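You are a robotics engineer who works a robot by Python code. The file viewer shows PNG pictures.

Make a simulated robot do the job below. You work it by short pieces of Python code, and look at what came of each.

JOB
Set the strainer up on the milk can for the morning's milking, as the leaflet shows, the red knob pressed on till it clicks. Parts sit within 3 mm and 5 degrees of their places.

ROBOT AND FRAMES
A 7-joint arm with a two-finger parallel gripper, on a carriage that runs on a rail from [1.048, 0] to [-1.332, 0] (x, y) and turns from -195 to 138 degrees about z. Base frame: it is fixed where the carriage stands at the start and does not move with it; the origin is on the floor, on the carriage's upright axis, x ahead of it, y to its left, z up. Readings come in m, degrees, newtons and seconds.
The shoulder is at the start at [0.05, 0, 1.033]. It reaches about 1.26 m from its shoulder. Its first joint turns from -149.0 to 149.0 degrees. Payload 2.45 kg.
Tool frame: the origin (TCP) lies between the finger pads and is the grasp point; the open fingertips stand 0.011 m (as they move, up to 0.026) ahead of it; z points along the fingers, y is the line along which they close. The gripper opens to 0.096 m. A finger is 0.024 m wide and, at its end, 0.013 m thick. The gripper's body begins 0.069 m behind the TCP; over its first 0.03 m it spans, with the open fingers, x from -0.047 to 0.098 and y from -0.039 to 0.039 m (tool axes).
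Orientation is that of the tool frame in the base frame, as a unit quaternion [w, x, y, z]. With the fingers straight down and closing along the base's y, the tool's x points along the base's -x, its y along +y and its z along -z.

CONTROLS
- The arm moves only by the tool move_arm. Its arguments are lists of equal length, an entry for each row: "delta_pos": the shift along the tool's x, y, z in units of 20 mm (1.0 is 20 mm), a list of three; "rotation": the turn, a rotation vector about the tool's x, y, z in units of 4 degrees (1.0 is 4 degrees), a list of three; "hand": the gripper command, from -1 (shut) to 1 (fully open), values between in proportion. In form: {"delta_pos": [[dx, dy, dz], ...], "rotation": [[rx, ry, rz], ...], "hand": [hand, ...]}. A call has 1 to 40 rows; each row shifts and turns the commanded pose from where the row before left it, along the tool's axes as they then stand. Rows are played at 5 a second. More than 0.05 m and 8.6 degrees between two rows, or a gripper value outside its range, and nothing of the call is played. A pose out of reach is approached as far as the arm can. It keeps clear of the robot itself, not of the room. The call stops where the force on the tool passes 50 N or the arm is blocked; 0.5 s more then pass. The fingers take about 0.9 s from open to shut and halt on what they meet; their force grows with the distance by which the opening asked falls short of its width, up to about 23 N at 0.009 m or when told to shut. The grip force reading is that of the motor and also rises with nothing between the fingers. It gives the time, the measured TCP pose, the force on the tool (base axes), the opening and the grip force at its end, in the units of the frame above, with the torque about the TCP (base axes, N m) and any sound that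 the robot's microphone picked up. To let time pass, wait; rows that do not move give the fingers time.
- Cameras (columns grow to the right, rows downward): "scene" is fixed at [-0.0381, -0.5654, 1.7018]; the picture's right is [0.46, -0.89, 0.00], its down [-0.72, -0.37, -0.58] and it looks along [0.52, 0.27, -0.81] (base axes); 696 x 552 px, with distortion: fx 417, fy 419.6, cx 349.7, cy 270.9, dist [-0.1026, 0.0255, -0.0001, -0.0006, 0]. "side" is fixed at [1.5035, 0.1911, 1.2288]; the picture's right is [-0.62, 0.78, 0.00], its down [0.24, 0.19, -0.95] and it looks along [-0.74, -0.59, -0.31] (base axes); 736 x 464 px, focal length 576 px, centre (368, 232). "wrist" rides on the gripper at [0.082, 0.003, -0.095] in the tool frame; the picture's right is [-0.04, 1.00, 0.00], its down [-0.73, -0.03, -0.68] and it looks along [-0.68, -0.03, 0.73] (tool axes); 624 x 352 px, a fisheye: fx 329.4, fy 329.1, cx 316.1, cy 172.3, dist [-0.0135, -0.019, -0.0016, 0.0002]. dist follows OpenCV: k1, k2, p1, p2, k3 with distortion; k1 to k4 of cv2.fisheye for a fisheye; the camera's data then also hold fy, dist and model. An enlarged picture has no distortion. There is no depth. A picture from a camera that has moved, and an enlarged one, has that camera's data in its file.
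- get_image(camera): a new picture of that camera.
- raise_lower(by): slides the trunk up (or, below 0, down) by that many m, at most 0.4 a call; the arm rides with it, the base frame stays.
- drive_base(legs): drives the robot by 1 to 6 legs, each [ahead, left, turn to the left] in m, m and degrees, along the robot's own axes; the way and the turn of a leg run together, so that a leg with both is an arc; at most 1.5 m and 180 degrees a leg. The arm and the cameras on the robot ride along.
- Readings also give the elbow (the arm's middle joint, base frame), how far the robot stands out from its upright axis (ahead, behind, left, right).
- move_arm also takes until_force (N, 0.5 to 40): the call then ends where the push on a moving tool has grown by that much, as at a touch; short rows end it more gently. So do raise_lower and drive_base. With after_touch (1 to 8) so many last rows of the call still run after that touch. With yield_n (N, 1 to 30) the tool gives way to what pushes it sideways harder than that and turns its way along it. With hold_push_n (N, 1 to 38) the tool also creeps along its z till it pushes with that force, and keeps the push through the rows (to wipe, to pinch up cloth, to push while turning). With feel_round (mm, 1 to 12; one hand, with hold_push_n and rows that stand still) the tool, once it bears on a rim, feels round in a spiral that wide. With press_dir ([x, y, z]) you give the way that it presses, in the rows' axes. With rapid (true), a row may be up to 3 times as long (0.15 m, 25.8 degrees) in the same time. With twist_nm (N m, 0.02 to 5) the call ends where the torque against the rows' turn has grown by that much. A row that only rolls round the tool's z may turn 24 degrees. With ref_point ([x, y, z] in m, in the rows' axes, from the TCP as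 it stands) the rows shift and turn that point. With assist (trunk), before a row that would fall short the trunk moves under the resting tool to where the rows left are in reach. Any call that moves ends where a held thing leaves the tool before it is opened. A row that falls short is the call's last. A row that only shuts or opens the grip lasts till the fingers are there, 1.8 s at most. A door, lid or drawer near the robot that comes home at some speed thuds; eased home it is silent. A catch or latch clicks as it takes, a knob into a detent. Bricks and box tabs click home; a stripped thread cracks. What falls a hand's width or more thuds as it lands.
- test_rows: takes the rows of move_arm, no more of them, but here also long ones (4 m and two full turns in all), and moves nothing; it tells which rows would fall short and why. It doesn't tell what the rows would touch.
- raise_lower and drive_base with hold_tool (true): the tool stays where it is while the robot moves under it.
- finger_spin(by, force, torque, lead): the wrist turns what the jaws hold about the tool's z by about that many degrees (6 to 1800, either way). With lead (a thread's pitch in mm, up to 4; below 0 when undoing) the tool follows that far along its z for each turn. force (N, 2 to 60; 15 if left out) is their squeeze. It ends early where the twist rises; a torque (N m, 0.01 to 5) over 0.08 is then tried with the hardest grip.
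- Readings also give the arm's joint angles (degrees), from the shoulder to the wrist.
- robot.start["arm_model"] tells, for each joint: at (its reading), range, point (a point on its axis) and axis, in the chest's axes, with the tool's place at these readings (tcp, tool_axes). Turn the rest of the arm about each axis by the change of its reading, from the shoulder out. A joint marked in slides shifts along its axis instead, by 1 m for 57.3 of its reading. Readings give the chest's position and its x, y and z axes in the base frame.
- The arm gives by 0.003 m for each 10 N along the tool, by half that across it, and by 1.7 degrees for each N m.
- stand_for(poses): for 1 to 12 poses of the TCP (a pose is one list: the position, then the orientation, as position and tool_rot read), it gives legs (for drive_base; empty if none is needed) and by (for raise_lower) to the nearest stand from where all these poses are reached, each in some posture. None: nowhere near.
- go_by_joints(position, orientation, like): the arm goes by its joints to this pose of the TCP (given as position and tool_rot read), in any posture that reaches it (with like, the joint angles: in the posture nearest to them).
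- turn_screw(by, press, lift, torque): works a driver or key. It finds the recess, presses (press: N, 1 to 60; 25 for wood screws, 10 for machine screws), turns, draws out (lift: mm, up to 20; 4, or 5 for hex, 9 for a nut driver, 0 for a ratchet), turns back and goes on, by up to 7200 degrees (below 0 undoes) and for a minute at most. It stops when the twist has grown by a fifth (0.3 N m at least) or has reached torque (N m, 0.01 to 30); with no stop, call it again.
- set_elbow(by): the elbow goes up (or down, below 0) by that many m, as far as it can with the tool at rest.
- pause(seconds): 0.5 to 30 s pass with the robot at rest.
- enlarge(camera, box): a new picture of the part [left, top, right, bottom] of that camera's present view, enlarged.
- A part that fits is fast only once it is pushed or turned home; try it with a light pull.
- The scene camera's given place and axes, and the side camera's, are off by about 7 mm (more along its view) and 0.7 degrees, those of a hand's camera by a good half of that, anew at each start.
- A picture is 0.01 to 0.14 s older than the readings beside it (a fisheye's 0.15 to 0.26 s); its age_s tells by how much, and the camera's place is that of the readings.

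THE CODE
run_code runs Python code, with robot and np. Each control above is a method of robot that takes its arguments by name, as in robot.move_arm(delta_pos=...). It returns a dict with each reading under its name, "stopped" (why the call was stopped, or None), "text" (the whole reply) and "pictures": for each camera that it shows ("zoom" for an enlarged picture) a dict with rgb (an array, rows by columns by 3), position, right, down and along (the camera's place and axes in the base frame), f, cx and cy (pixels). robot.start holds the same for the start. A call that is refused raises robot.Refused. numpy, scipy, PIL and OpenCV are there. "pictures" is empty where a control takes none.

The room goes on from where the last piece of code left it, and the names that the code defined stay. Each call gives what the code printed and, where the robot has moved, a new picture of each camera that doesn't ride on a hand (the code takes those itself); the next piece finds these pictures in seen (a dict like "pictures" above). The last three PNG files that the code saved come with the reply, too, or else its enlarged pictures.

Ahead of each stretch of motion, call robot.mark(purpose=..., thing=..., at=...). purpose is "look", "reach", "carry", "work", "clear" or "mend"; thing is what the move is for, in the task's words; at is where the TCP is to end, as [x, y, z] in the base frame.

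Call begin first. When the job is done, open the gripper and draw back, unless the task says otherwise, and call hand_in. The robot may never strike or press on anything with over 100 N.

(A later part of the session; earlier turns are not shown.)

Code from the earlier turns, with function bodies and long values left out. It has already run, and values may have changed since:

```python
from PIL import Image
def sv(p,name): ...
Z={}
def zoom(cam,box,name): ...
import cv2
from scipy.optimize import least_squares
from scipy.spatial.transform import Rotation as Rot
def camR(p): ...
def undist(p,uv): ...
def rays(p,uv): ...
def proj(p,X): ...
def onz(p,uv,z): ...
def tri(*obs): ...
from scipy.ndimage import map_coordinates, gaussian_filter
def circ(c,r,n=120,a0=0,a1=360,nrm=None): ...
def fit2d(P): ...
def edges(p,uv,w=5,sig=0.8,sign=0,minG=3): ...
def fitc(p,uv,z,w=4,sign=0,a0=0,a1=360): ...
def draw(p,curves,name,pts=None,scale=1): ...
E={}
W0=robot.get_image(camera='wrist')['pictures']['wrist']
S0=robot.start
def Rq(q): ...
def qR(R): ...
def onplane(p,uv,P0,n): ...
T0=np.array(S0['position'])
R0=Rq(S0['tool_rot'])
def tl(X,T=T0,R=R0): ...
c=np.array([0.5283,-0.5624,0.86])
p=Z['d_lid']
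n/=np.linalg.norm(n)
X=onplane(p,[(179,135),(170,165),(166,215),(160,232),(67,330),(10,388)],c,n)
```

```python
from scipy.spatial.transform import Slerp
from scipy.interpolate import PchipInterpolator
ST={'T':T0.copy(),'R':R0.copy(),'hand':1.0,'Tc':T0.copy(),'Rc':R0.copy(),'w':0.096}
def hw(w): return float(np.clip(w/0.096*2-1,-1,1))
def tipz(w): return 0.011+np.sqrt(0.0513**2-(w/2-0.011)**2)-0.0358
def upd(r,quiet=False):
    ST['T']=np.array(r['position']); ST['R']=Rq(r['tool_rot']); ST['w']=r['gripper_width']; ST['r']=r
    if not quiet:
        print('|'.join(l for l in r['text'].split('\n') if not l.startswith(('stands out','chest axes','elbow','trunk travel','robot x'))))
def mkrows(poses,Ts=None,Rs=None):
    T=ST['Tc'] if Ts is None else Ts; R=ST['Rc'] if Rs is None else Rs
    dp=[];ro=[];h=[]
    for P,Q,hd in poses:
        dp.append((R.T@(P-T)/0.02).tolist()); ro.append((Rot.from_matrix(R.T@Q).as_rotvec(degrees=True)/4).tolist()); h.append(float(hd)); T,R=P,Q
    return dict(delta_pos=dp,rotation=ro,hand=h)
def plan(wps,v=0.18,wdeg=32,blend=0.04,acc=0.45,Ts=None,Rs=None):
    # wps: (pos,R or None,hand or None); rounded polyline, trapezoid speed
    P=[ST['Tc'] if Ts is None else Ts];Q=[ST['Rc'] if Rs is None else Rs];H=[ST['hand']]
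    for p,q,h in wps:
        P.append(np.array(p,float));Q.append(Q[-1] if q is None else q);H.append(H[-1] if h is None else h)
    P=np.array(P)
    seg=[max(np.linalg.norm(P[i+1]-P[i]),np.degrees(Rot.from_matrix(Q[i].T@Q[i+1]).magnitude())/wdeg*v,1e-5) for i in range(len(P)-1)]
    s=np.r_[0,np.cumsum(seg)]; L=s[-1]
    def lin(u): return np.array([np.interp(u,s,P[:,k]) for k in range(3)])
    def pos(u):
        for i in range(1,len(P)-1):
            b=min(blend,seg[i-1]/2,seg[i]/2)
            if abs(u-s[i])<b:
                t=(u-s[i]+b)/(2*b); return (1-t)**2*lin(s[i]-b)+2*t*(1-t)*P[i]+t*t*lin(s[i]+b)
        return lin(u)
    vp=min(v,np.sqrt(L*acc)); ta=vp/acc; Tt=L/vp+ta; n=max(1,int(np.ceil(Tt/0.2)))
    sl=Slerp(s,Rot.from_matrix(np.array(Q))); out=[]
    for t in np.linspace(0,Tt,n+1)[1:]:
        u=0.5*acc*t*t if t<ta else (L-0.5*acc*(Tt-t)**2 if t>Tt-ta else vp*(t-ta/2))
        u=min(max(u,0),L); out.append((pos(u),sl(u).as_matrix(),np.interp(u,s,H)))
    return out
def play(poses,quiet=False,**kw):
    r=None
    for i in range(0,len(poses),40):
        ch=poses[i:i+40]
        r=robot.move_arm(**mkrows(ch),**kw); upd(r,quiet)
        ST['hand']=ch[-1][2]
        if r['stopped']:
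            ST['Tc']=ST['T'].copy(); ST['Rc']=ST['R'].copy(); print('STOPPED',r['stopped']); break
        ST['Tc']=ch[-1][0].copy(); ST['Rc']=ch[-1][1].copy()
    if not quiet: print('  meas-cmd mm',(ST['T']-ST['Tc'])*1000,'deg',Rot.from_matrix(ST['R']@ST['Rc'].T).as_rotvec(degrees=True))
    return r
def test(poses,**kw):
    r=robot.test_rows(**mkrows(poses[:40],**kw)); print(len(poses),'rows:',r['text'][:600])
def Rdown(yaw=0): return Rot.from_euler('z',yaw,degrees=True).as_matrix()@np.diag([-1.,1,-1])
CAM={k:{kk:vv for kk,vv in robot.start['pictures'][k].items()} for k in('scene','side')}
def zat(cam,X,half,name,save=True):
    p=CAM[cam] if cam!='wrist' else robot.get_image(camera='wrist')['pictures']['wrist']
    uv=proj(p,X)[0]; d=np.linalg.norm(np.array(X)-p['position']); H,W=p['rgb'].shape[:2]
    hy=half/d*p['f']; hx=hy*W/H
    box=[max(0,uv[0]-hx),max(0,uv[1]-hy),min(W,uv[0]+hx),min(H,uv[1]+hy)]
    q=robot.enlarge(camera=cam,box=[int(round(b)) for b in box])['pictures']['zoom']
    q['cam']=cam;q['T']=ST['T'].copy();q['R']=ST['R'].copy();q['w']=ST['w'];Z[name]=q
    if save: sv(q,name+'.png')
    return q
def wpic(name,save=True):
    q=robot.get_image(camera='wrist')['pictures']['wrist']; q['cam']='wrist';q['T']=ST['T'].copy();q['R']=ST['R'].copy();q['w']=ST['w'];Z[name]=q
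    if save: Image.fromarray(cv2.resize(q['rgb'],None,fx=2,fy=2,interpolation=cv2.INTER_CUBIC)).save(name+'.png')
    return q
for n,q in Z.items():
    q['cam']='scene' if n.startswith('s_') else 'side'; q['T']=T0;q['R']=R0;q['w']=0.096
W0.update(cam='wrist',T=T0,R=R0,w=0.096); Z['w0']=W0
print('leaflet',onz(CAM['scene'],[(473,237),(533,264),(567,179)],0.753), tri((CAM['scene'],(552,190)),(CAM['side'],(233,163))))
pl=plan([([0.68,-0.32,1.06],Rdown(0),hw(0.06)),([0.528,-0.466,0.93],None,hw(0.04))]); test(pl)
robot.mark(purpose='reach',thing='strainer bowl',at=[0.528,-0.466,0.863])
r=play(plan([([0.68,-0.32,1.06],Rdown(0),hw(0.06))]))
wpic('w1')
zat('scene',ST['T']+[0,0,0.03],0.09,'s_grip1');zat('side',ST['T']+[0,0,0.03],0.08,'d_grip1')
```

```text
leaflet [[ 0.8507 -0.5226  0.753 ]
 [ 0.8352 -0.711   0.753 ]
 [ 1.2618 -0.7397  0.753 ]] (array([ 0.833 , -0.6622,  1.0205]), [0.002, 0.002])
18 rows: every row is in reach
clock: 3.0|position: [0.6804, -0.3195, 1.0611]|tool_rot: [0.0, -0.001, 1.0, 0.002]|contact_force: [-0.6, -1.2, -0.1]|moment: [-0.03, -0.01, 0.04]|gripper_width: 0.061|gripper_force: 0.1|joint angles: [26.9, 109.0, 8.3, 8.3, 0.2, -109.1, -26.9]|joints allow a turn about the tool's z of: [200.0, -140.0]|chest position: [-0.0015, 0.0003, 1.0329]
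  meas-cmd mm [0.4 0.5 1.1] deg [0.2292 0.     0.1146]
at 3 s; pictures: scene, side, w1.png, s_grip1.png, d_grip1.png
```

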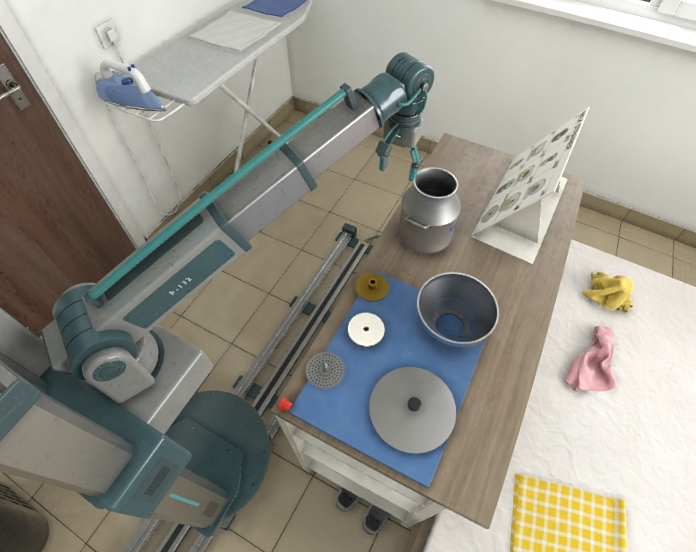

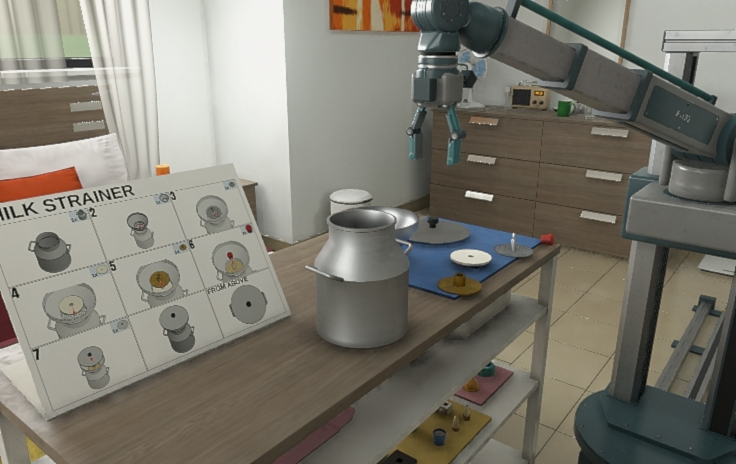

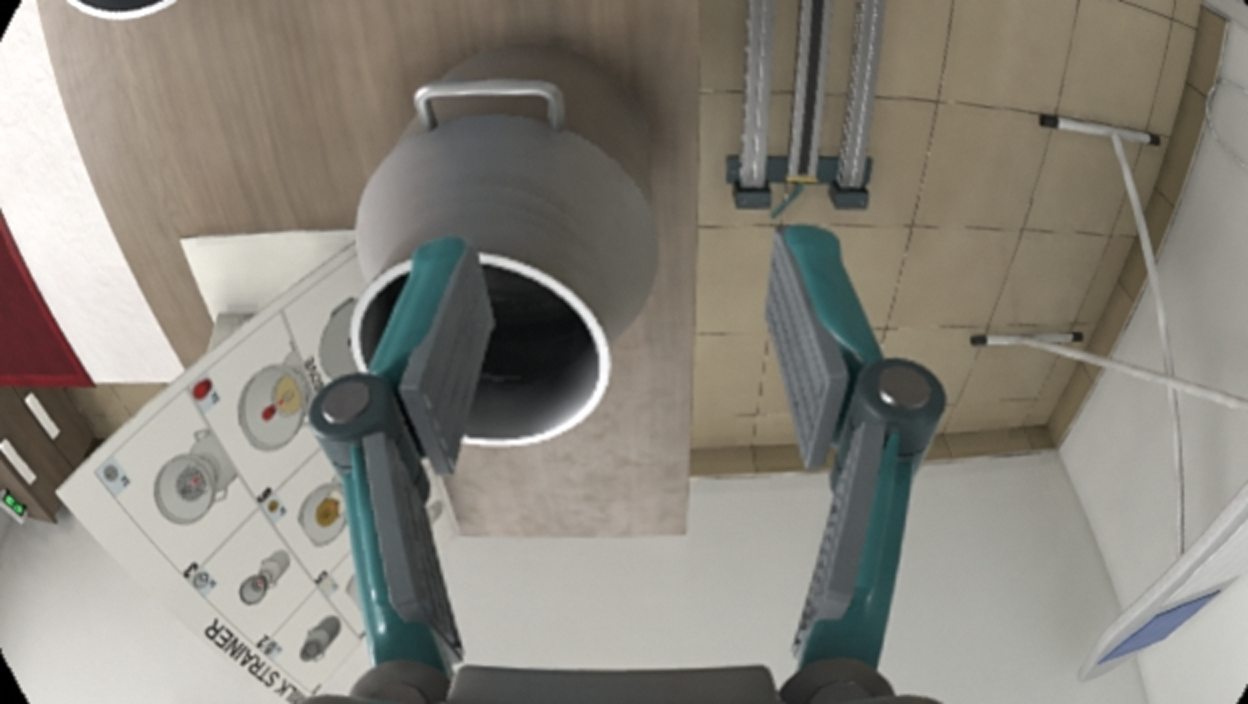

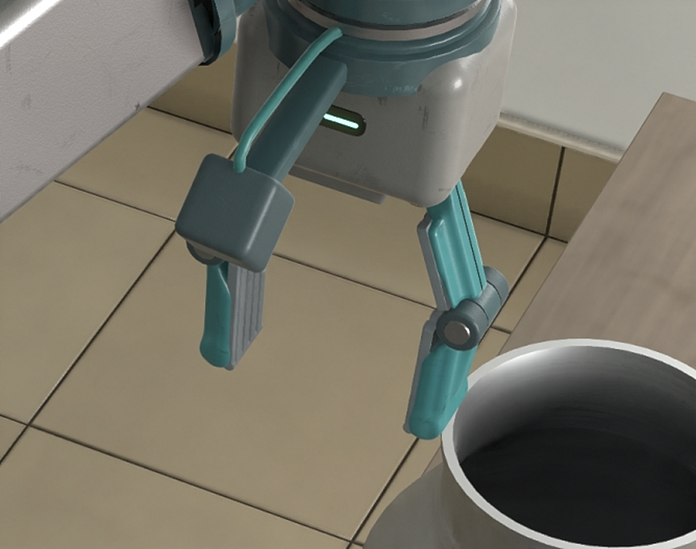

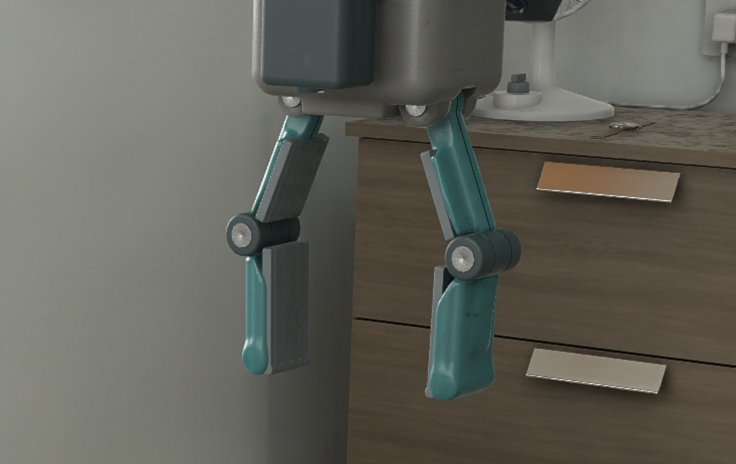

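```python
def wz(box,name,save=True):
    q=robot.enlarge(camera='wrist',box=box)['pictures']['zoom']; q['cam']='wrist';q['T']=ST['T'].copy();q['R']=ST['R'].copy();q['w']=ST['w'];Z[name]=q
    if save: sv(q,name+'.png')
    return q
q=wz([140,110,330,235],'w1_can'); print({k:v for k,v in q.items() if k!='rgb'})
q=wz([340,100,500,245],'w1_fin')
r=play(plan([([0.528,-0.466,0.935],None,hw(0.04))]))
wpic('w2')
```

```text
{'position': array([ 0.5973, -0.318 ,  1.1557]), 'right': array([0.0391, 0.9992, 0.0026]), 'down': array([ 0.7332, -0.0305,  0.6793]), 'along': array([ 0.6789, -0.0247, -0.7338]), 'f': 962.6, 'cx': 582.6, 'cy': 311.2, 'age_s': 0.196, 'cam': 'wrist', 'T': array([ 0.6804, -0.3195,  1.0611]), 'R': array([[-1.   , -0.002, -0.   ],
       [-0.002,  1.   ,  0.004],
       [-0.   ,  0.004, -1.   ]]), 'w': 0.061}
clock: 5.5|position: [0.5263, -0.4645, 0.9345]|tool_rot: [-0.001, -0.001, 1.0, 0.003]|contact_force: [0.4, 0.3, 0.7]|moment: [0.02, 0.01, -0.01]|gripper_width: 0.0399|gripper_force: 0.1|joint angles: [44.3, 100.0, 6.2, 6.2, 0.2, -100.2, -44.4]|joints allow a turn about the tool's z of: [210.0, -120.0]|chest position: [-0.0015, 0.0003, 1.0329]
  meas-cmd mm [-1.7  1.5 -0.5] deg [0.3438 0.1146 0.1146]
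at 5 s; pictures: scene, side, w1_can.png, w1_fin.png, w2.png
```

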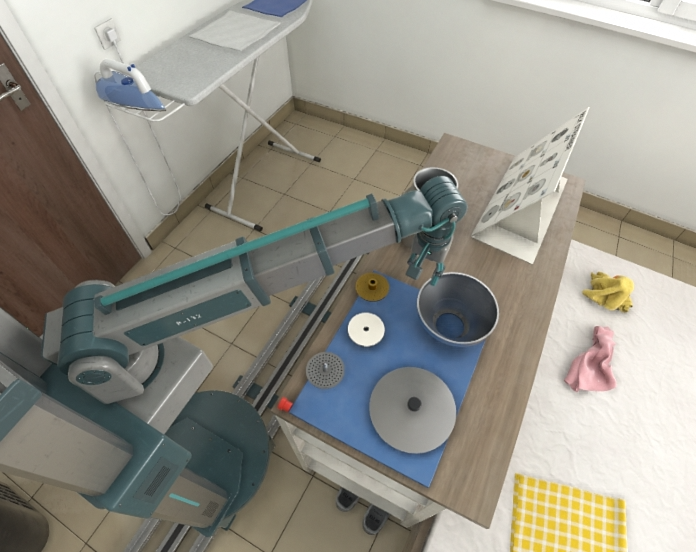

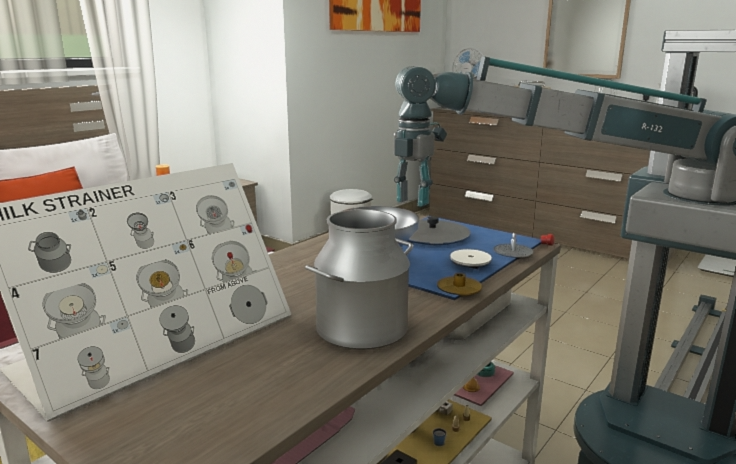

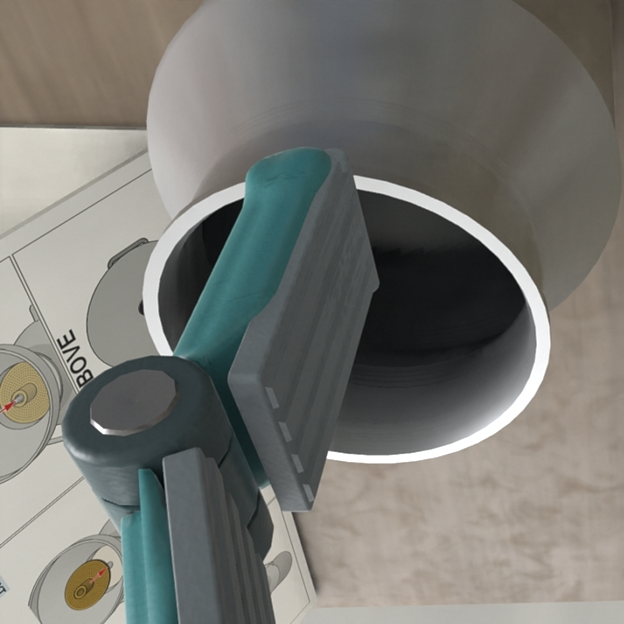

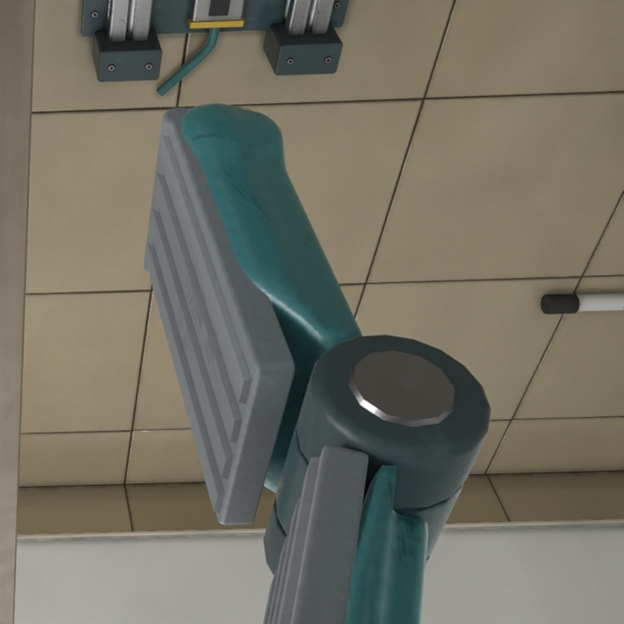

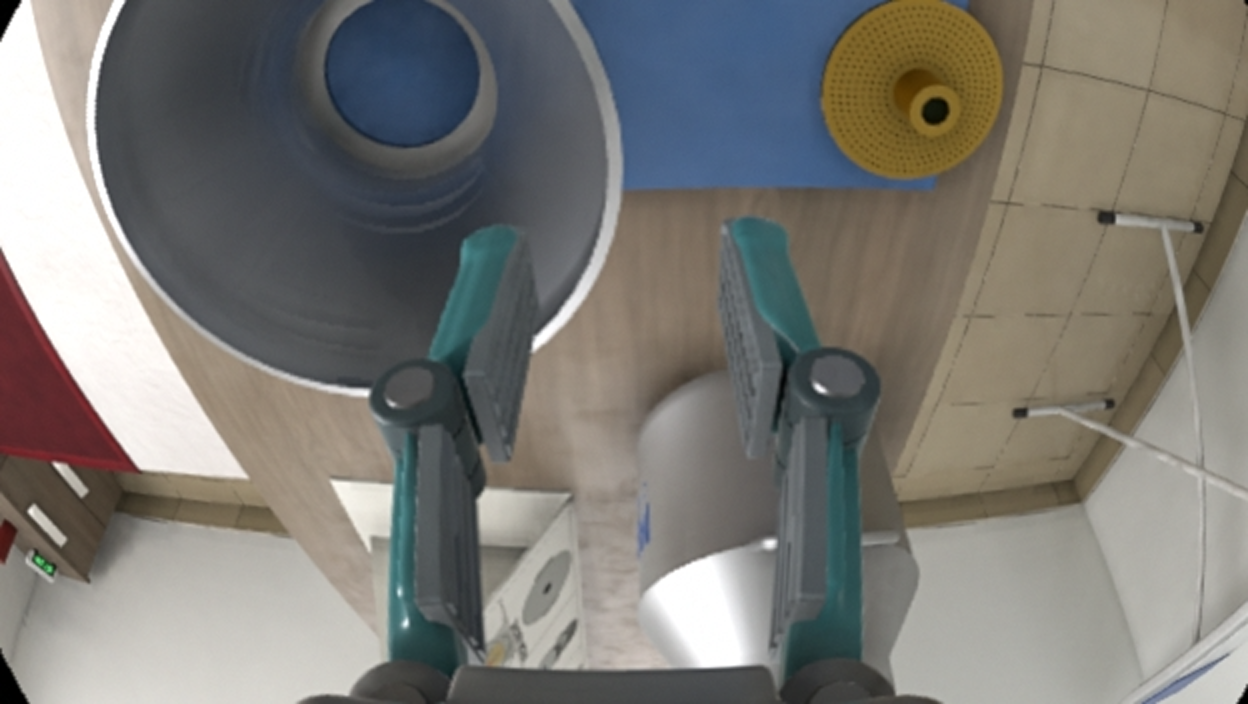

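```python
zat('scene',ST['T']+[0,0,0.03],0.075,'s_grip2');zat('side',ST['T']+[0,0,0.03],0.075,'d_grip2')
q=wz([395,0,520,105],'w2_brass')
```

```text
at 5 s; pictures: s_grip2.png, d_grip2.png, w2_brass.png
```

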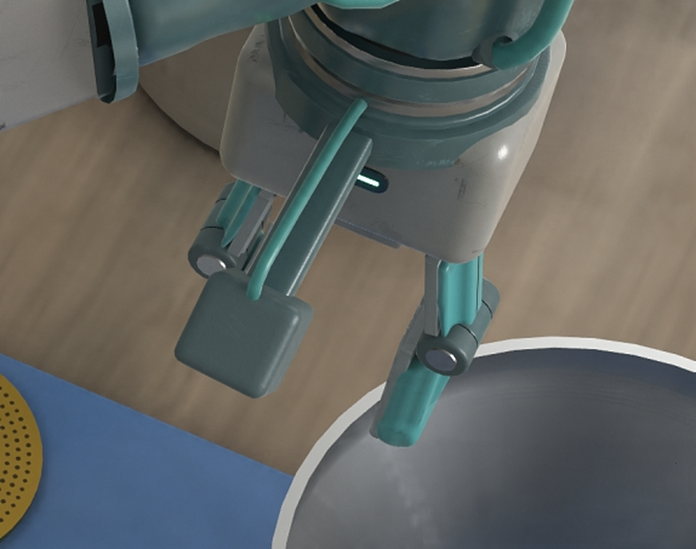

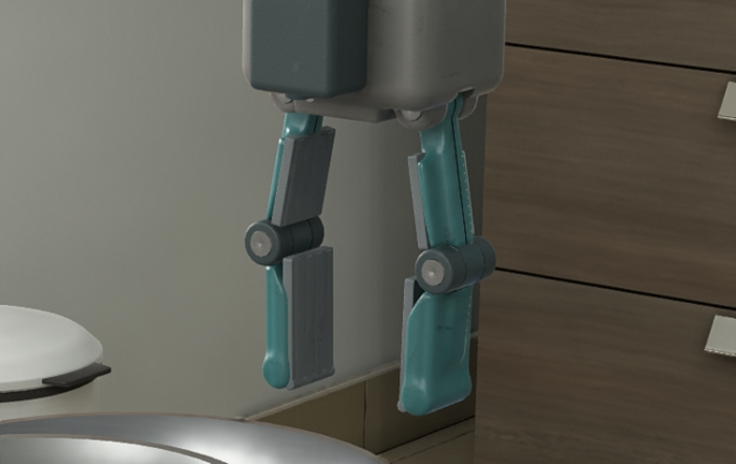

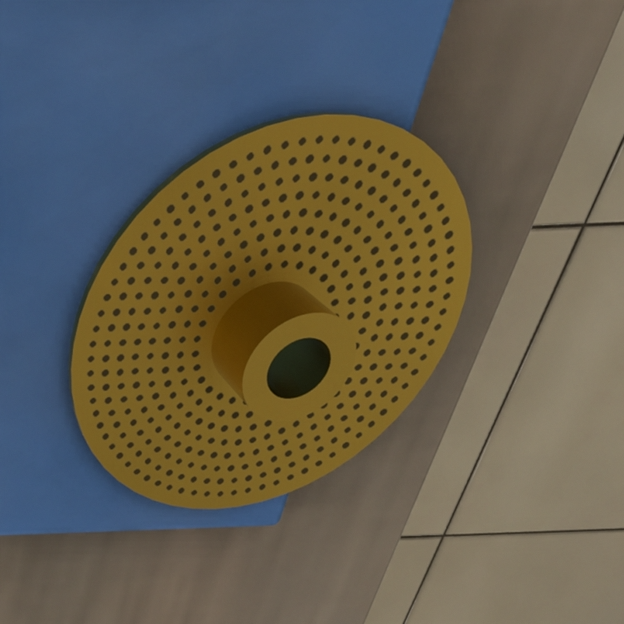

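```python
q=wz([30,0,330,210],'w2_bowl')
q=wz([120,0,280,130],'w2_neck')
q=wz([175,95,450,240],'w2_fin')
```

```text
at 5 s; pictures: w2_bowl.png, w2_neck.png, w2_fin.png
```

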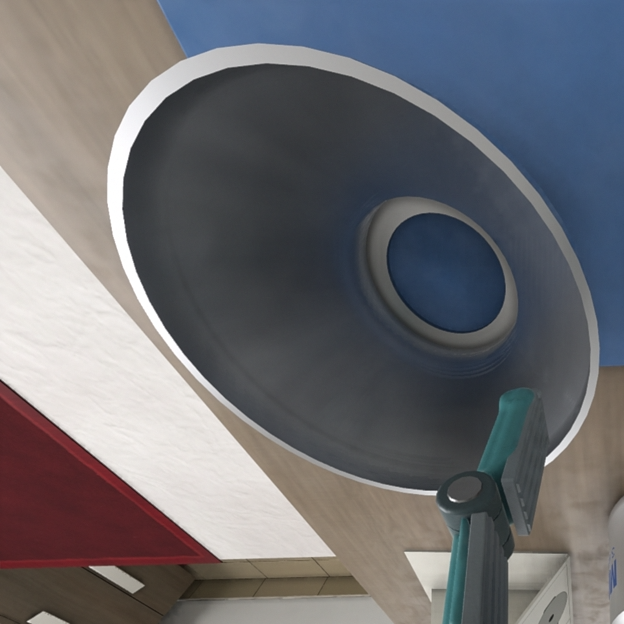

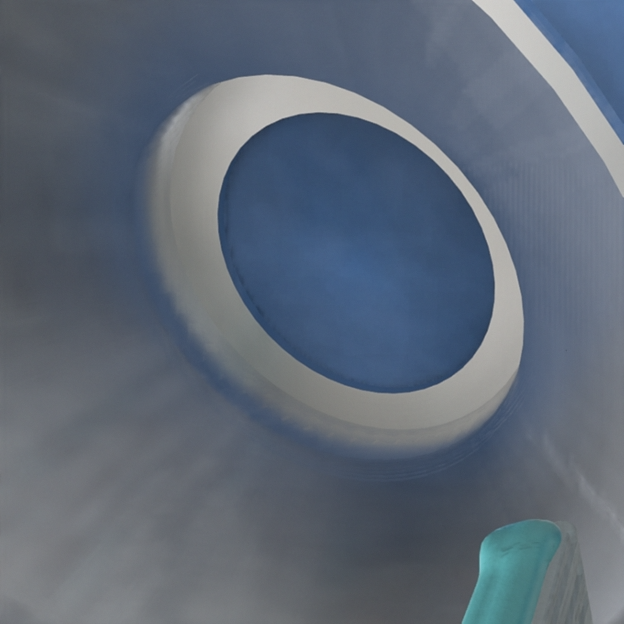

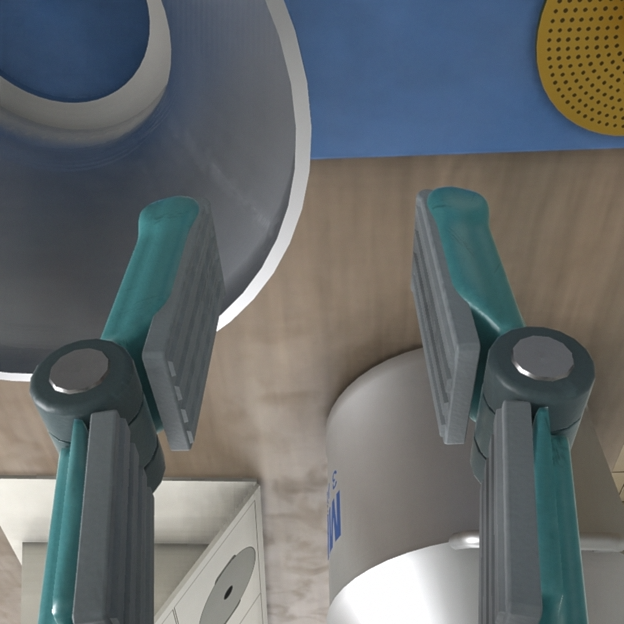

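```python
def getE(n,uv,z,sign=0,w=4,thr=0.0006):
    x,res,e=fitc(Z[n],uv,z,w=w,sign=sign); P=onz(Z[n],e,z); d=np.abs(np.hypot(P[:,0]-x[0],P[:,1]-x[1])-x[2]); e=e[d<thr]
    print(n,z,x,round(res,5),len(e)); return (n,e)
CIR={ # name: init (x,y,z,r), observations
'filter':([0.4151,-0.3764,0.778,0.0456],[E['filter'],E['filter_d']]),
'brass':([0.545,-0.332,0.763,0.0457],[E['brass'],E['brass_d'],getE('w2_brass',[(71,370),(350,114),(472,260),(210,509)],0.763)]),
'bhole':([0.544,-0.332,0.786,0.0068],[E['bhole'],getE('w2_brass',[(267,376),(308,338),(331,358),(288,398)],0.786,1),getE('d_filter',[(253,286),(277,278),(301,287),(278,295)],0.786,1,w=2.5)]),
'perf':([0.279,-0.335,0.763,0.0466],[E['perf'],E['perf_d']]),
'bowlo':([0.528,-0.56,0.86,0.0973],[E['bowlo'],getE('w2_bowl',[(107,190),(260,43),(599,340),(400,492)],0.86,-1),getE('d_cantop',[(250,88),(380,82),(500,89),(600,113),(650,141),(665,168),(650,194),(600,221),(510,243)],0.86,w=2.5)]),
'bowli':([0.528,-0.56,0.86,0.093],[E['bowli'],getE('w2_bowl',[(122,190),(270,64),(590,340),(400,488)],0.86,1)]),
'bowlhole':([0.529,-0.56,0.763,0.036],[E['bowlhole'],getE('w2_neck',[(218,210),(320,112),(495,290),(390,393)],0.763,1)]),
'cano':([0.798,-0.387,0.955,0.059],[E['cano'],E['cano_d'],getE('w1_can',[(143,295),(400,184),(550,335),(370,463),(200,200)],0.955,-1)]),
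'cani':([0.798,-0.387,0.955,0.0547],[E['cani'],E['cani_d'],getE('w1_can',[(158,298),(400,198),(536,335),(370,455),(205,216)],0.955,1)]),
}
PTS={
'tcorner':([0.139,-0.2726,0.753],[('s_knob',(190,346)),('d_knob',(548,328))]),
'pintop':([0.2795,-0.337,0.805],[('s_perf',(342,195)),('d_perf',(361,99))]),
'lidtop':([0.2877,-0.558,0.8036],[('s_lid',(353,239)),('d_lid',(303,122))]),
}
KN=[('d_grip0',(208,283),-1,-1),('d_grip0',(503,303),-1,1),('s_grip0',(194,317),1,1),('s_grip0',(441,383),1,-1),
('d_grip1',(240,235),-1,-1),('d_grip1',(462,259),-1,1),('s_grip1',(457,334),1,-1),
('d_grip2',(260,243),-1,-1),('d_grip2',(432,272),-1,1),('s_grip2',(441,361),1,-1),('s_grip2',(211,266),1,1),
('w1_can',(133,400),1,-1),('w1_fin',(402,386),1,1),('w2_fin',(78,370),1,-1),('w2_fin',(543,357),1,1),('w0',(117,229),1,-1),('w0',(513,219),1,1)]
def stopkey(p): return tuple(np.round(p['T'],4))
CAL={'scene':np.zeros(6),'side':np.zeros(6),'wrist':np.zeros(6)}
def fix(p,cal=None,ds=None):
    d=(CAL if cal is None else cal)[p['cam']]; R=camR(p); q=dict(p)
    pos=np.array(p['position'])+R@d[:3]; R2=R@Rot.from_rotvec(d[3:]).as_matrix()
    if ds is not None and p['cam']=='wrist':
        dR=Rot.from_rotvec(ds[3:]).as_matrix(); pos=p['T']+ds[:3]+dR@(pos-p['T']); R2=dR@R2
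    q['position']=pos; q['right'],q['down'],q['along']=R2.T; return q
def BA(verbose=True):
    names=set(n for v in list(CIR.values())+list(PTS.values()) for n,_ in v[1] if Z[n]['cam']=='wrist')|set(k[0] for k in KN)
    stops=sorted(set(stopkey(Z[n]) for n in names))
    x0=np.r_[CAL['scene'],CAL['side'],CAL['wrist'],[0.013,0.0135,-0.072,0.0515,0.0243],np.zeros(6*len(stops)),np.concatenate([v[0] for v in CIR.values()]),np.concatenate([v[0] for v in PTS.values()])]
    def un(x):
        cal={'scene':x[:6],'side':x[6:12],'wrist':x[12:18]}; kn=x[18:23]; i=23
        ds={s:x[i+6*j:i+6*j+6] for j,s in enumerate(stops)}; i+=6*len(stops)
        C={k:x[i+4*j:i+4*j+4] for j,k in enumerate(CIR)}; i+=4*len(CIR)
        P={k:x[i+3*j:i+3*j+3] for j,k in enumerate(PTS)}
        return cal,kn,ds,C,P
    def res(x,rep=False):
        cal,kn,ds,C,P=un(x); out=[]; F={}
        def g(n):
            if n not in F: F[n]=fix(Z[n],cal,ds.get(stopkey(Z[n])))
            return F[n]
        for k,sc in(('scene',1),('side',1),('wrist',0.6)): out.append(cal[k]/(sc*np.array([.005,.005,.008,.008,.008,.008])))
        out.append((kn-[0.013,0.0135,-0.072,0.0515,0.0243])/[.002,.002,.001,.001,.001])
        for s in stops: out.append(ds[s]/np.array([.0006]*3+[.002]*3))
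        for k,(i0,obs) in CIR.items():
            for n,e in obs:
                p=g(n); e=e[::3]; X=onz(p,e,C[k][2]); v=X[:,:2]-C[k][:2]; rr=np.linalg.norm(v,axis=1); d=rays(p,e)
                nn=v/rr[:,None]; sc=1/np.sqrt(1+((d[:,:2]*nn).sum(1)/d[:,2])**2)
                r_=(rr-C[k][3])*sc; out.append(r_/0.0003*np.sqrt(8/len(e)))
                if rep and np.sqrt((r_**2).mean())>0.0003: print('  ',k,n,'rms mm',round(1000*np.sqrt((r_**2).mean()),2))
        def pr(p,uv,X):
            d=rays(p,uv)[0]; v=X-p['position']; return v-d*(v@d)
        for k,(i0,obs) in PTS.items():
            for n,uv in obs:
                r_=pr(g(n),uv,P[k]); out.append(r_/0.0005)
                if rep and np.linalg.norm(r_)>0.0006: print('  ',k,n,r_*1000)
        for n,uv,sx,sy in KN:
            p=Z[n]; w=p['w']; d=ds[stopkey(p)]
            Xt=np.array([sx*kn[0],sy*(w/2+kn[1]),kn[2]+np.sqrt(kn[3]**2-(w/2+kn[1]-kn[4])**2)])
            X=p['T']+d[:3]+Rot.from_rotvec(d[3:]).apply(p['R']@Xt); r_=pr(g(n),uv,X); out.append(r_/0.0004)
            if rep and np.linalg.norm(r_)>0.0006: print('  kn',n,r_*1000)
        return np.concatenate(out)
    s=least_squares(res,x0,loss='soft_l1',f_scale=2.0,x_scale=0.001,max_nfev=15)
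    cal,kn,ds,C,P=un(s.x); sd=un(np.sqrt(np.diag(np.linalg.inv(s.jac.T@s.jac))))
    if verbose:
        res(s.x,True); print('cost',s.cost)
        for k in cal: print(k,cal[k][:3]*1000,np.degrees(cal[k][3:]))
        print('kn',kn)
        for k in ds: print('stop',np.array(k),ds[k][:3]*1000,np.degrees(ds[k][3:]))
        for k in C: print(k,C[k],'sd',sd[3][k]*1000)
        for k in P: print(k,P[k],'sd',sd[4][k]*1000)
    CAL.update({k:v.copy() for k,v in cal.items()})
    for k in C: CIR[k]=(C[k].copy(),CIR[k][1])
    for k in P: PTS[k]=(P[k].copy(),PTS[k][1])
    return kn,ds,C,P
import time; t=time.time(); kn,ds,C,P=BA(); print(time.time()-t)
```

```text
w2_brass 0.763 [ 0.5409 -0.3364  0.0455] 1e-05 120
w2_brass 0.786 [ 0.5402 -0.3373  0.0067] 0.0 120
d_filter 0.786 [ 0.5443 -0.3332  0.0066] 1e-05 120
w2_bowl 0.86 [ 0.5262 -0.5646  0.0975] 1e-05 106
d_cantop 0.86 [ 0.5285 -0.5619  0.0991] 0.00067 29
w2_bowl 0.86 [ 0.5261 -0.5646  0.0933] 2e-05 104
w2_neck 0.763 [ 0.526  -0.5643  0.0364] 0.0 120
w1_can 0.955 [ 0.7908 -0.3926  0.058 ] 7e-05 90
w1_can 0.955 [ 0.7907 -0.3926  0.0539] 1e-05 87
code16:65: RuntimeWarning: invalid value encountered in sqrt
  Xt=np.array([sx*kn[0],sy*(w/2+kn[1]),kn[2]+np.sqrt(kn[3]**2-(w/2+kn[1]-kn[4])**2)])
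   bowlo s_bowl rms mm 0.3
   bowlo d_cantop rms mm 1.23
  kn d_grip1 [-0.3294  0.5542  0.0801]
  kn w1_can [ 0.3349  0.5823 -0.0567]
  kn w1_fin [-0.2273  1.1451  0.4581]
  kn w0 [-0.8559 -1.1527  0.2693]
cost 76.28492656542693
scene [ 0.5987 -3.4089  7.8571] [-0.5549  0.0453 -0.1872]
side [-5.7508 -3.403   3.6455] [-0.2301  0.2893  0.008 ]
wrist [ 1.3147 -3.6858  2.2387] [-0.0955  0.2027 -0.05  ]
kn [ 0.0136  0.0132 -0.0724  0.0507  0.0236]
stop [ 0.5263 -0.4645  0.9345] [ 0.0174  0.0282 -0.4856] [-0.1751 -0.0684 -0.095 ]
stop [ 0.6804 -0.3195  1.0611] [ 0.0787 -0.0043  0.075 ] [0.2147 0.0354 0.1376]
stop [ 0.9084 -0.0959  1.1286] [-0.16    0.0379  0.4536] [ 0.037  -0.0079  0.0013]
filter [ 0.4119 -0.3799  0.775   0.0452] sd [0.7937 0.665  1.5427 0.1328]
brass [ 0.5392 -0.3361  0.7613  0.0451] sd [0.6688 0.5707 1.5336 0.1165]
bhole [ 0.5392 -0.3361  0.7824  0.0067] sd [0.6573 0.5588 1.5099 0.0755]
perf [ 0.2765 -0.3395  0.7606  0.0461] sd [0.9896 0.8244 1.6035 0.1359]
bowlo [ 0.5249 -0.5618  0.8572  0.0968] sd [0.7029 0.6935 1.4649 0.2348]
bowli [ 0.5247 -0.5618  0.8575  0.0923] sd [0.7365 0.6916 1.5059 0.2349]
bowlhole [ 0.525  -0.5619  0.7606  0.0361] sd [0.7769 0.7496 1.6914 0.1281]
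cano [ 0.7899 -0.3893  0.9513  0.058 ] sd [0.5608 0.4843 1.3827 0.1436]
cani [ 0.7898 -0.3893  0.9514  0.0538] sd [0.559  0.483  1.3838 0.1368]
tcorner [ 0.1367 -0.2745  0.749 ] sd [1.304  1.1088 1.7605]
pintop [ 0.2768 -0.3395  0.8017] sd [1.0739 0.9024 1.6301]
lidtop [ 0.2858 -0.5592  0.8005] sd [1.1201 0.9333 1.6423]
4.423866510391235
at 5 s; pictures: none, as the robot has not moved
```

```python
for n in('w0','w1','w1_can','w2','w2_fin'):
    p=Z[n]; print(n,p['R'].T@(p['position']-p['T']), Rot.from_matrix(p['R'].T@camR(p)).as_rotvec(degrees=True), p['position'])
r=robot.get_image(camera='wrist'); print(r['text'])
MP=np.array([0.0825,0.0025,-0.095]); MR=Rdown(0).T@camR(Z['w0'])
def toolfromcam(p):
    R=camR(p)@MR.T; return np.array(p['position'])-R@MP,R
for n in('w0','w1','w2'):
    T,R=toolfromcam(Z[n]); print(T,Z[n]['T'],Rot.from_matrix(R@Rdown().T).as_rotvec(degrees=True),Rot.from_matrix(Z[n]['R']@Rdown().T).as_rotvec(degrees=True))
old={n:(p['T'].copy(),p['R'].copy()) for n,p in Z.items()}
mp={stopkey(Z[n]):toolfromcam(Z[n]) for n in('w0','w1','w2')}
for n,p in Z.items():
    p['T'],p['R']=mp[stopkey(p)]
CIR['bowlo']=(CIR['bowlo'][0],CIR['bowlo'][1][:2])
kn,ds,C,P=BA()
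```

```text
w0 [ 0.0825  0.0035 -0.095 ] [-33.062  -34.2676  87.5452] [ 0.8259 -0.0922  1.2236]
w1 [ 0.0831  0.002  -0.0946] [-32.8926 -34.3971  87.5959] [ 0.5973 -0.318   1.1557]
w1_can [ 0.0831  0.002  -0.0946] [-32.8926 -34.3971  87.5959] [ 0.5973 -0.318   1.1557]
w2 [ 0.0832  0.0033 -0.0945] [-32.9345 -34.3457  87.5222] [ 0.4433 -0.4619  1.0292]
w2_fin [ 0.0832  0.0033 -0.0945] [-32.9345 -34.3457  87.5222] [ 0.4433 -0.4619  1.0292]
taken
[ 0.9084 -0.0947  1.1286] [ 0.9084 -0.0959  1.1286] [0. 0. 0.] [-0.1146  0.      0.    ]
[ 0.6797 -0.3202  1.0606] [ 0.6804 -0.3195  1.0611] [0.1878 0.033  0.0053] [0.2292 0.     0.1146]
[ 0.5256 -0.4637  0.934 ] [ 0.5263 -0.4645  0.9345] [0.3294 0.1457 0.0944] [0.3438 0.1146 0.1146]
cost 16.871856446676805
scene [ 1.571  -2.788   8.4894] [-0.5597 -0.0448 -0.1659]
side [-4.9962 -0.0523  2.3871] [-0.1043  0.2794  0.0027]
wrist [ 1.7767 -4.4992  2.4049] [-0.037   0.1787  0.0054]
kn [ 0.0132  0.0133 -0.0724  0.0511  0.0243]
stop [ 0.5256 -0.4637  0.934 ] [-0.0695 -0.3704 -0.2265] [-0.122 -0.051 -0.081]
stop [ 0.6797 -0.3202  1.0606] [-0.0029  0.6233  0.1008] [0.1218 0.0229 0.103 ]
stop [ 0.9084 -0.0947  1.1286] [-0.0177 -0.1478  0.138 ] [ 0.0071 -0.0026  0.0125]
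filter [ 0.4112 -0.3794  0.7744  0.0452] sd [0.7926 0.6918 1.5053 0.1323]
brass [ 0.5386 -0.3356  0.7604  0.0451] sd [0.6671 0.5941 1.494  0.1174]
bhole [ 0.5387 -0.3356  0.7814  0.0067] sd [0.6554 0.5816 1.4706 0.0755]
perf [ 0.2758 -0.339   0.7601  0.0462] sd [0.991  0.8467 1.5699 0.1354]
bowlo [ 0.5237 -0.5613  0.8573  0.0962] sd [0.8187 0.7212 1.5387 0.2428]
bowli [ 0.5237 -0.5613  0.8572  0.0921] sd [0.8166 0.7205 1.5389 0.2348]
bowlhole [ 0.5238 -0.5613  0.7608  0.036 ] sd [0.8709 0.777  1.7518 0.129 ]
cano [ 0.7896 -0.3888  0.9501  0.0581] sd [0.549  0.5005 1.3476 0.1446]
cani [ 0.7895 -0.3888  0.9501  0.0539] sd [0.5472 0.4992 1.3489 0.1378]
tcorner [ 0.136  -0.274   0.7487] sd [1.3105 1.1316 1.7373]
pintop [ 0.2761 -0.339   0.8013] sd [1.0742 0.9206 1.5985]
lidtop [ 0.2851 -0.5588  0.8003] sd [1.1104 0.968  1.6116]
at 5 s; pictures: none, as the robot has not moved
```

```python
def upd(r,quiet=False):
    ST['w']=r['gripper_width']; ST['r']=r
    ST['T'],ST['R']=toolfromcam(robot.get_image(camera='wrist')['pictures']['wrist'])
    if not quiet:
        print('|'.join(l for l in r['text'].split('\n') if not l.startswith(('stands out','chest axes','elbow','trunk travel','robot x','joints allow','tool_rot'))),'| T',ST['T'])
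def grip(h,n=1,**kw):
    return play([(ST['Tc'],ST['Rc'],h)]*n,**kw)
r=play(plan([([0.5245,-0.4678,0.862],None,hw(0.035))],v=0.1))
r=grip(-1)
wpic('w3')
zat('side',ST['T']+[0,-0.02,0.0],0.06,'d_grip3')
```

```text
clock: 7.1|position: [0.5244, -0.4662, 0.8615]|contact_force: [0.3, 1.3, 0.7]|moment: [0.05, -0.01, -0.04]|gripper_width: 0.034|gripper_force: 0.9|joint angles: [44.6, 93.9, 5.9, 5.9, 0.2, -94.3, -44.7]|chest position: [-0.0015, 0.0004, 1.0329] | T [ 0.5235 -0.4648  0.8622]
  meas-cmd mm [-1.012   2.9733  0.201 ] deg [0.3637 0.1289 0.0484]
clock: 7.9|position: [0.524, -0.4654, 0.8613]|contact_force: [0.0, -0.1, 1.3]|mean force: [0.62, 0.68, 1.25]|moment: [0.04, -0.02, 0.04]|gripper_width: 0.0001|gripper_force: 17.6|joint angles: [44.5, 93.9, 5.9, 5.9, 0.1, -93.7, -44.6]|chest position: [-0.0015, 0.0004, 1.0329] | T [ 0.5235 -0.4646  0.8609]
  meas-cmd mm [-0.9852  3.2094 -1.1158] deg [ 0.0017 -0.1278  0.0739]
at 8 s; pictures: scene, side, w3.png, d_grip3.png
```

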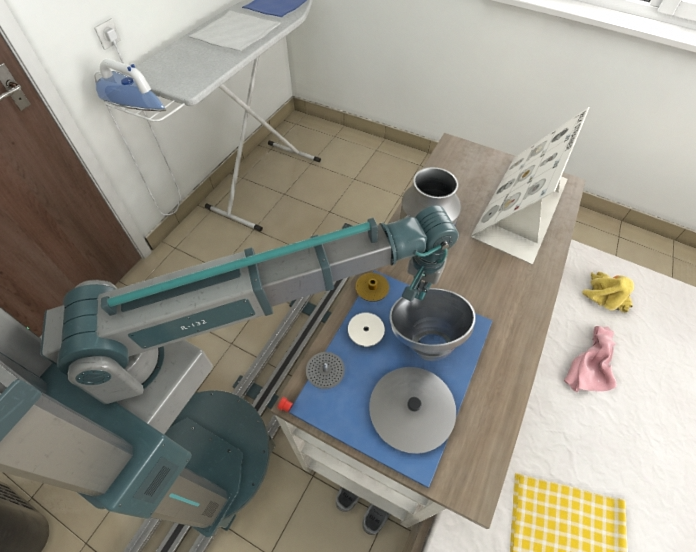

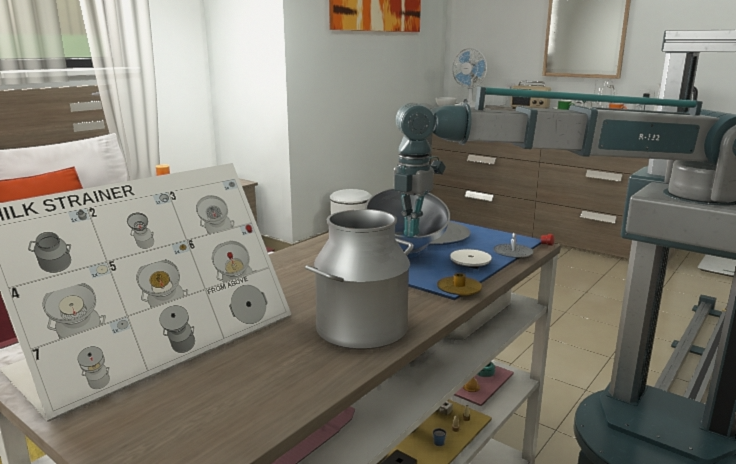

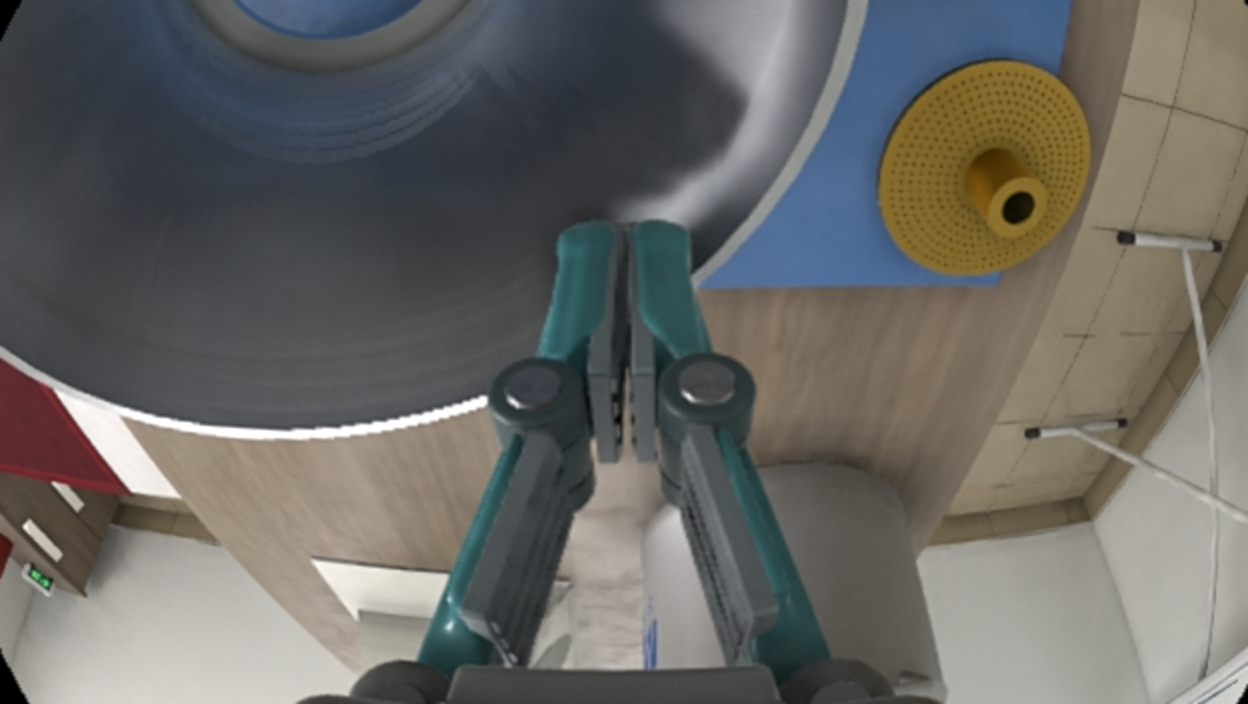

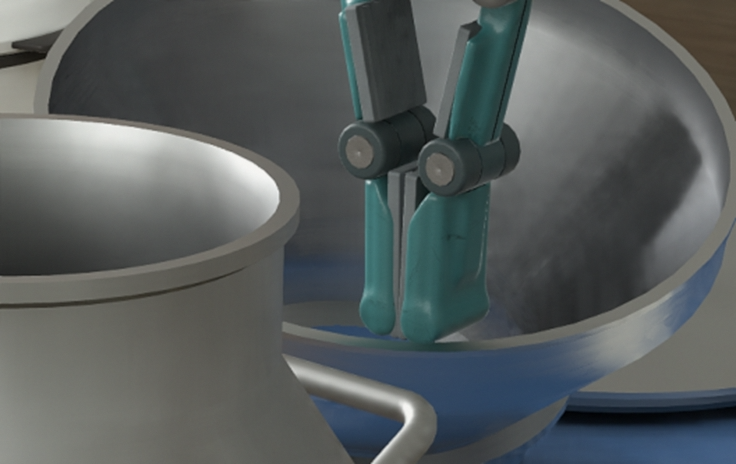

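```python
zat('scene',[0.52,-0.5,0.83],0.13,'s_b3')
zat('side',[0.52,-0.5,0.82],0.1,'d_b3')
q=wz([0,0,460,260],'w3_bowl')
r=robot.get_image(camera='scene'); print(r.keys(), r['text'])
```

```text
dict_keys(['stopped', 'text', 'taken', 'pictures']) taken
at 8 s; pictures: s_b3.png, d_b3.png, w3_bowl.png
```

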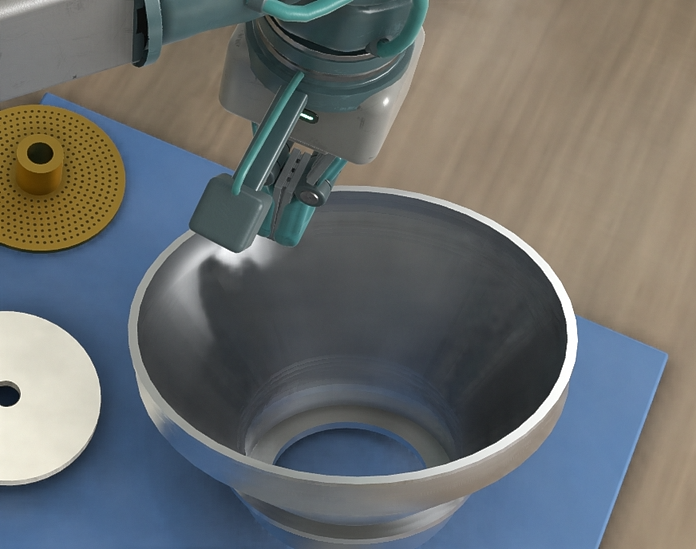

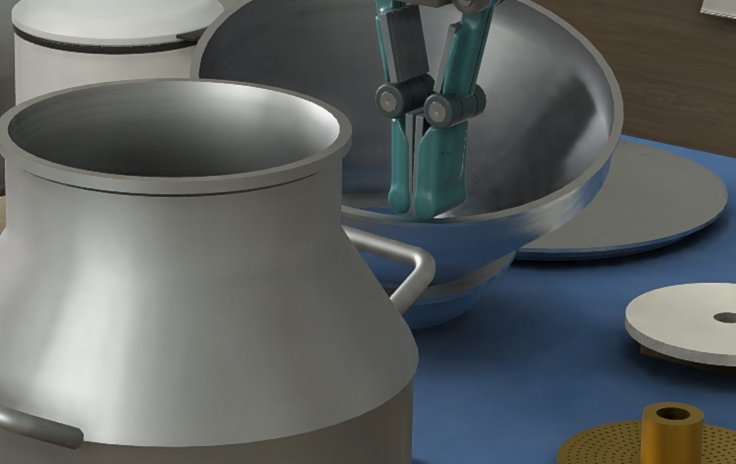

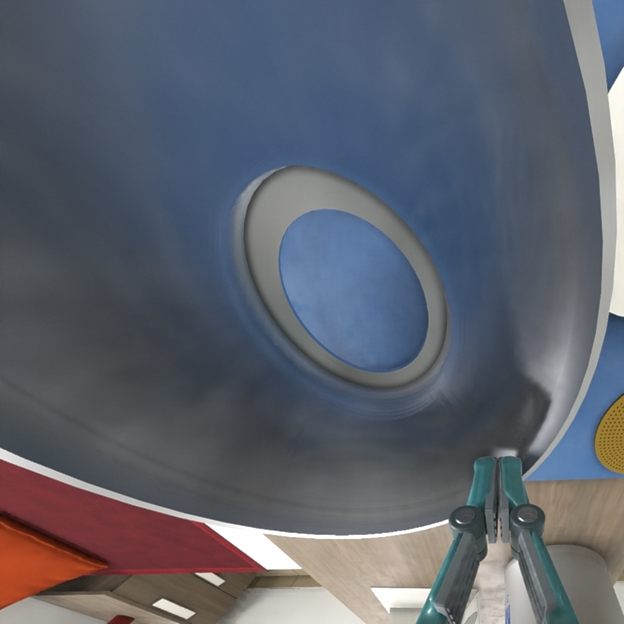

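```python
def nrm_of(a): return Rot.from_rotvec([a[0],a[1],0]).apply([0,0,1.])
def cres(p,e,c,n,r):
    X=onplane(p,e,c,n); v=X-c; rr=np.linalg.norm(v,axis=1); d=rays(p,e); nn=v/rr[:,None]
    return (rr-r)/np.sqrt(1+((d*nn).sum(1)/(d@n))**2)
def fitpose(obs,c0,a0=(0,0),refine=2,w=3,fixn=False,verbose=True):
    # obs: (name, pts or None, r, h along normal, sign[,a0,a1])
    x=np.r_[c0,a0]; ps=[fix(Z[o[0]]) for o in obs]; es=[None if o[1] is None else np.array(o[1],float) for o in obs]
    def f(x):
        n=nrm_of(x[3:]); return np.concatenate([cres(p,e,x[:3]+n*o[3],n,o[2]) for p,e,o in zip(ps,es,obs) if e is not None and len(e)]+[(x[3:]-np.array(a0))*(10 if fixn else 0)])
    if any(e is not None for e in es): x=least_squares(f,x,x_scale=[1e-3]*3+[.01]*2).x
    for it in range(refine):
        n=nrm_of(x[3:])
        es=[edges(p,proj(p,circ(x[:3]+n*o[3],o[2],nrm=n,a0=o[5] if len(o)>5 else 0,a1=o[6] if len(o)>5 else 360)),w if it==0 else min(w,3),sign=o[4]) for p,o in zip(ps,obs)]
        x=least_squares(f,x,loss='cauchy',f_scale=0.0002,x_scale=[1e-3]*3+[.01]*2).x
    n=nrm_of(x[3:])
    if verbose: print('c',x[:3],'n',n,'tilt',round(np.degrees(np.arccos(n[2])),2),'res mm',[(len(e),round(1000*float(np.median(np.abs(cres(p,e,x[:3]+n*o[3],n,o[2])))),2)) for p,e,o in zip(ps,es,obs) if e is not None and len(e)])
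    return x[:3],n,x[3:]
c,n,a=fitpose([('s_b3',[(129,330),(350,186),(578,335),(360,484),(180,428),(520,432)],0.0962,0,-1),
 ('d_b3',[(191,68),(623,110),(430,226),(560,200),(560,18)],0.0962,0,0),
 ('w3_bowl',[(279,260),(325,209),(429,320),(385,372)],0.036,-0.0965,1),
 ('w3_bowl',[(0,457),(350,539),(616,200),(590,0),(580,400)],0.0962,0,-1)],[0.47,-0.52,0.87],(-0.3,0.3))
foot=c-n*0.1; print('foot',foot,'lowest',circ(foot,0.05,nrm=n)[np.argmin(circ(foot,0.05,nrm=n)[:,2])])
tip=ST['T']+ST['R']@[0,0,0.025]
for dx in(-.012,.012):
  for dy in(-.013,0,.013):
    v=tip+[dx,dy,0]-c; print(dx,dy,'h',round(v@n,4),'r',round(np.linalg.norm(v-n*(v@n)),4))
zat('scene',[0.46,-0.55,0.78],0.11,'s_b3b')
zat('side',[0.46,-0.53,0.79],0.06,'d_b3b')
```

```text
c [ 0.468  -0.5152  0.8676] n [0.2185 0.2546 0.942 ] tilt 19.6 res mm [(85, 0.21), (58, 0.17), (120, 0.12), (51, 0.13)]
foot [ 0.4462 -0.5407  0.7734] lowest [ 0.4778 -0.5057  0.7566]
-0.012 -0.013 h -0.0108 r 0.0648
-0.012 0 h -0.0075 r 0.0736
-0.012 0.013 h -0.0042 r 0.0833
0.012 -0.013 h -0.0056 r 0.0834
0.012 0 h -0.0022 r 0.0902
0.012 0.013 h 0.0011 r 0.0981
at 8 s; pictures: s_b3b.png, d_b3b.png
```

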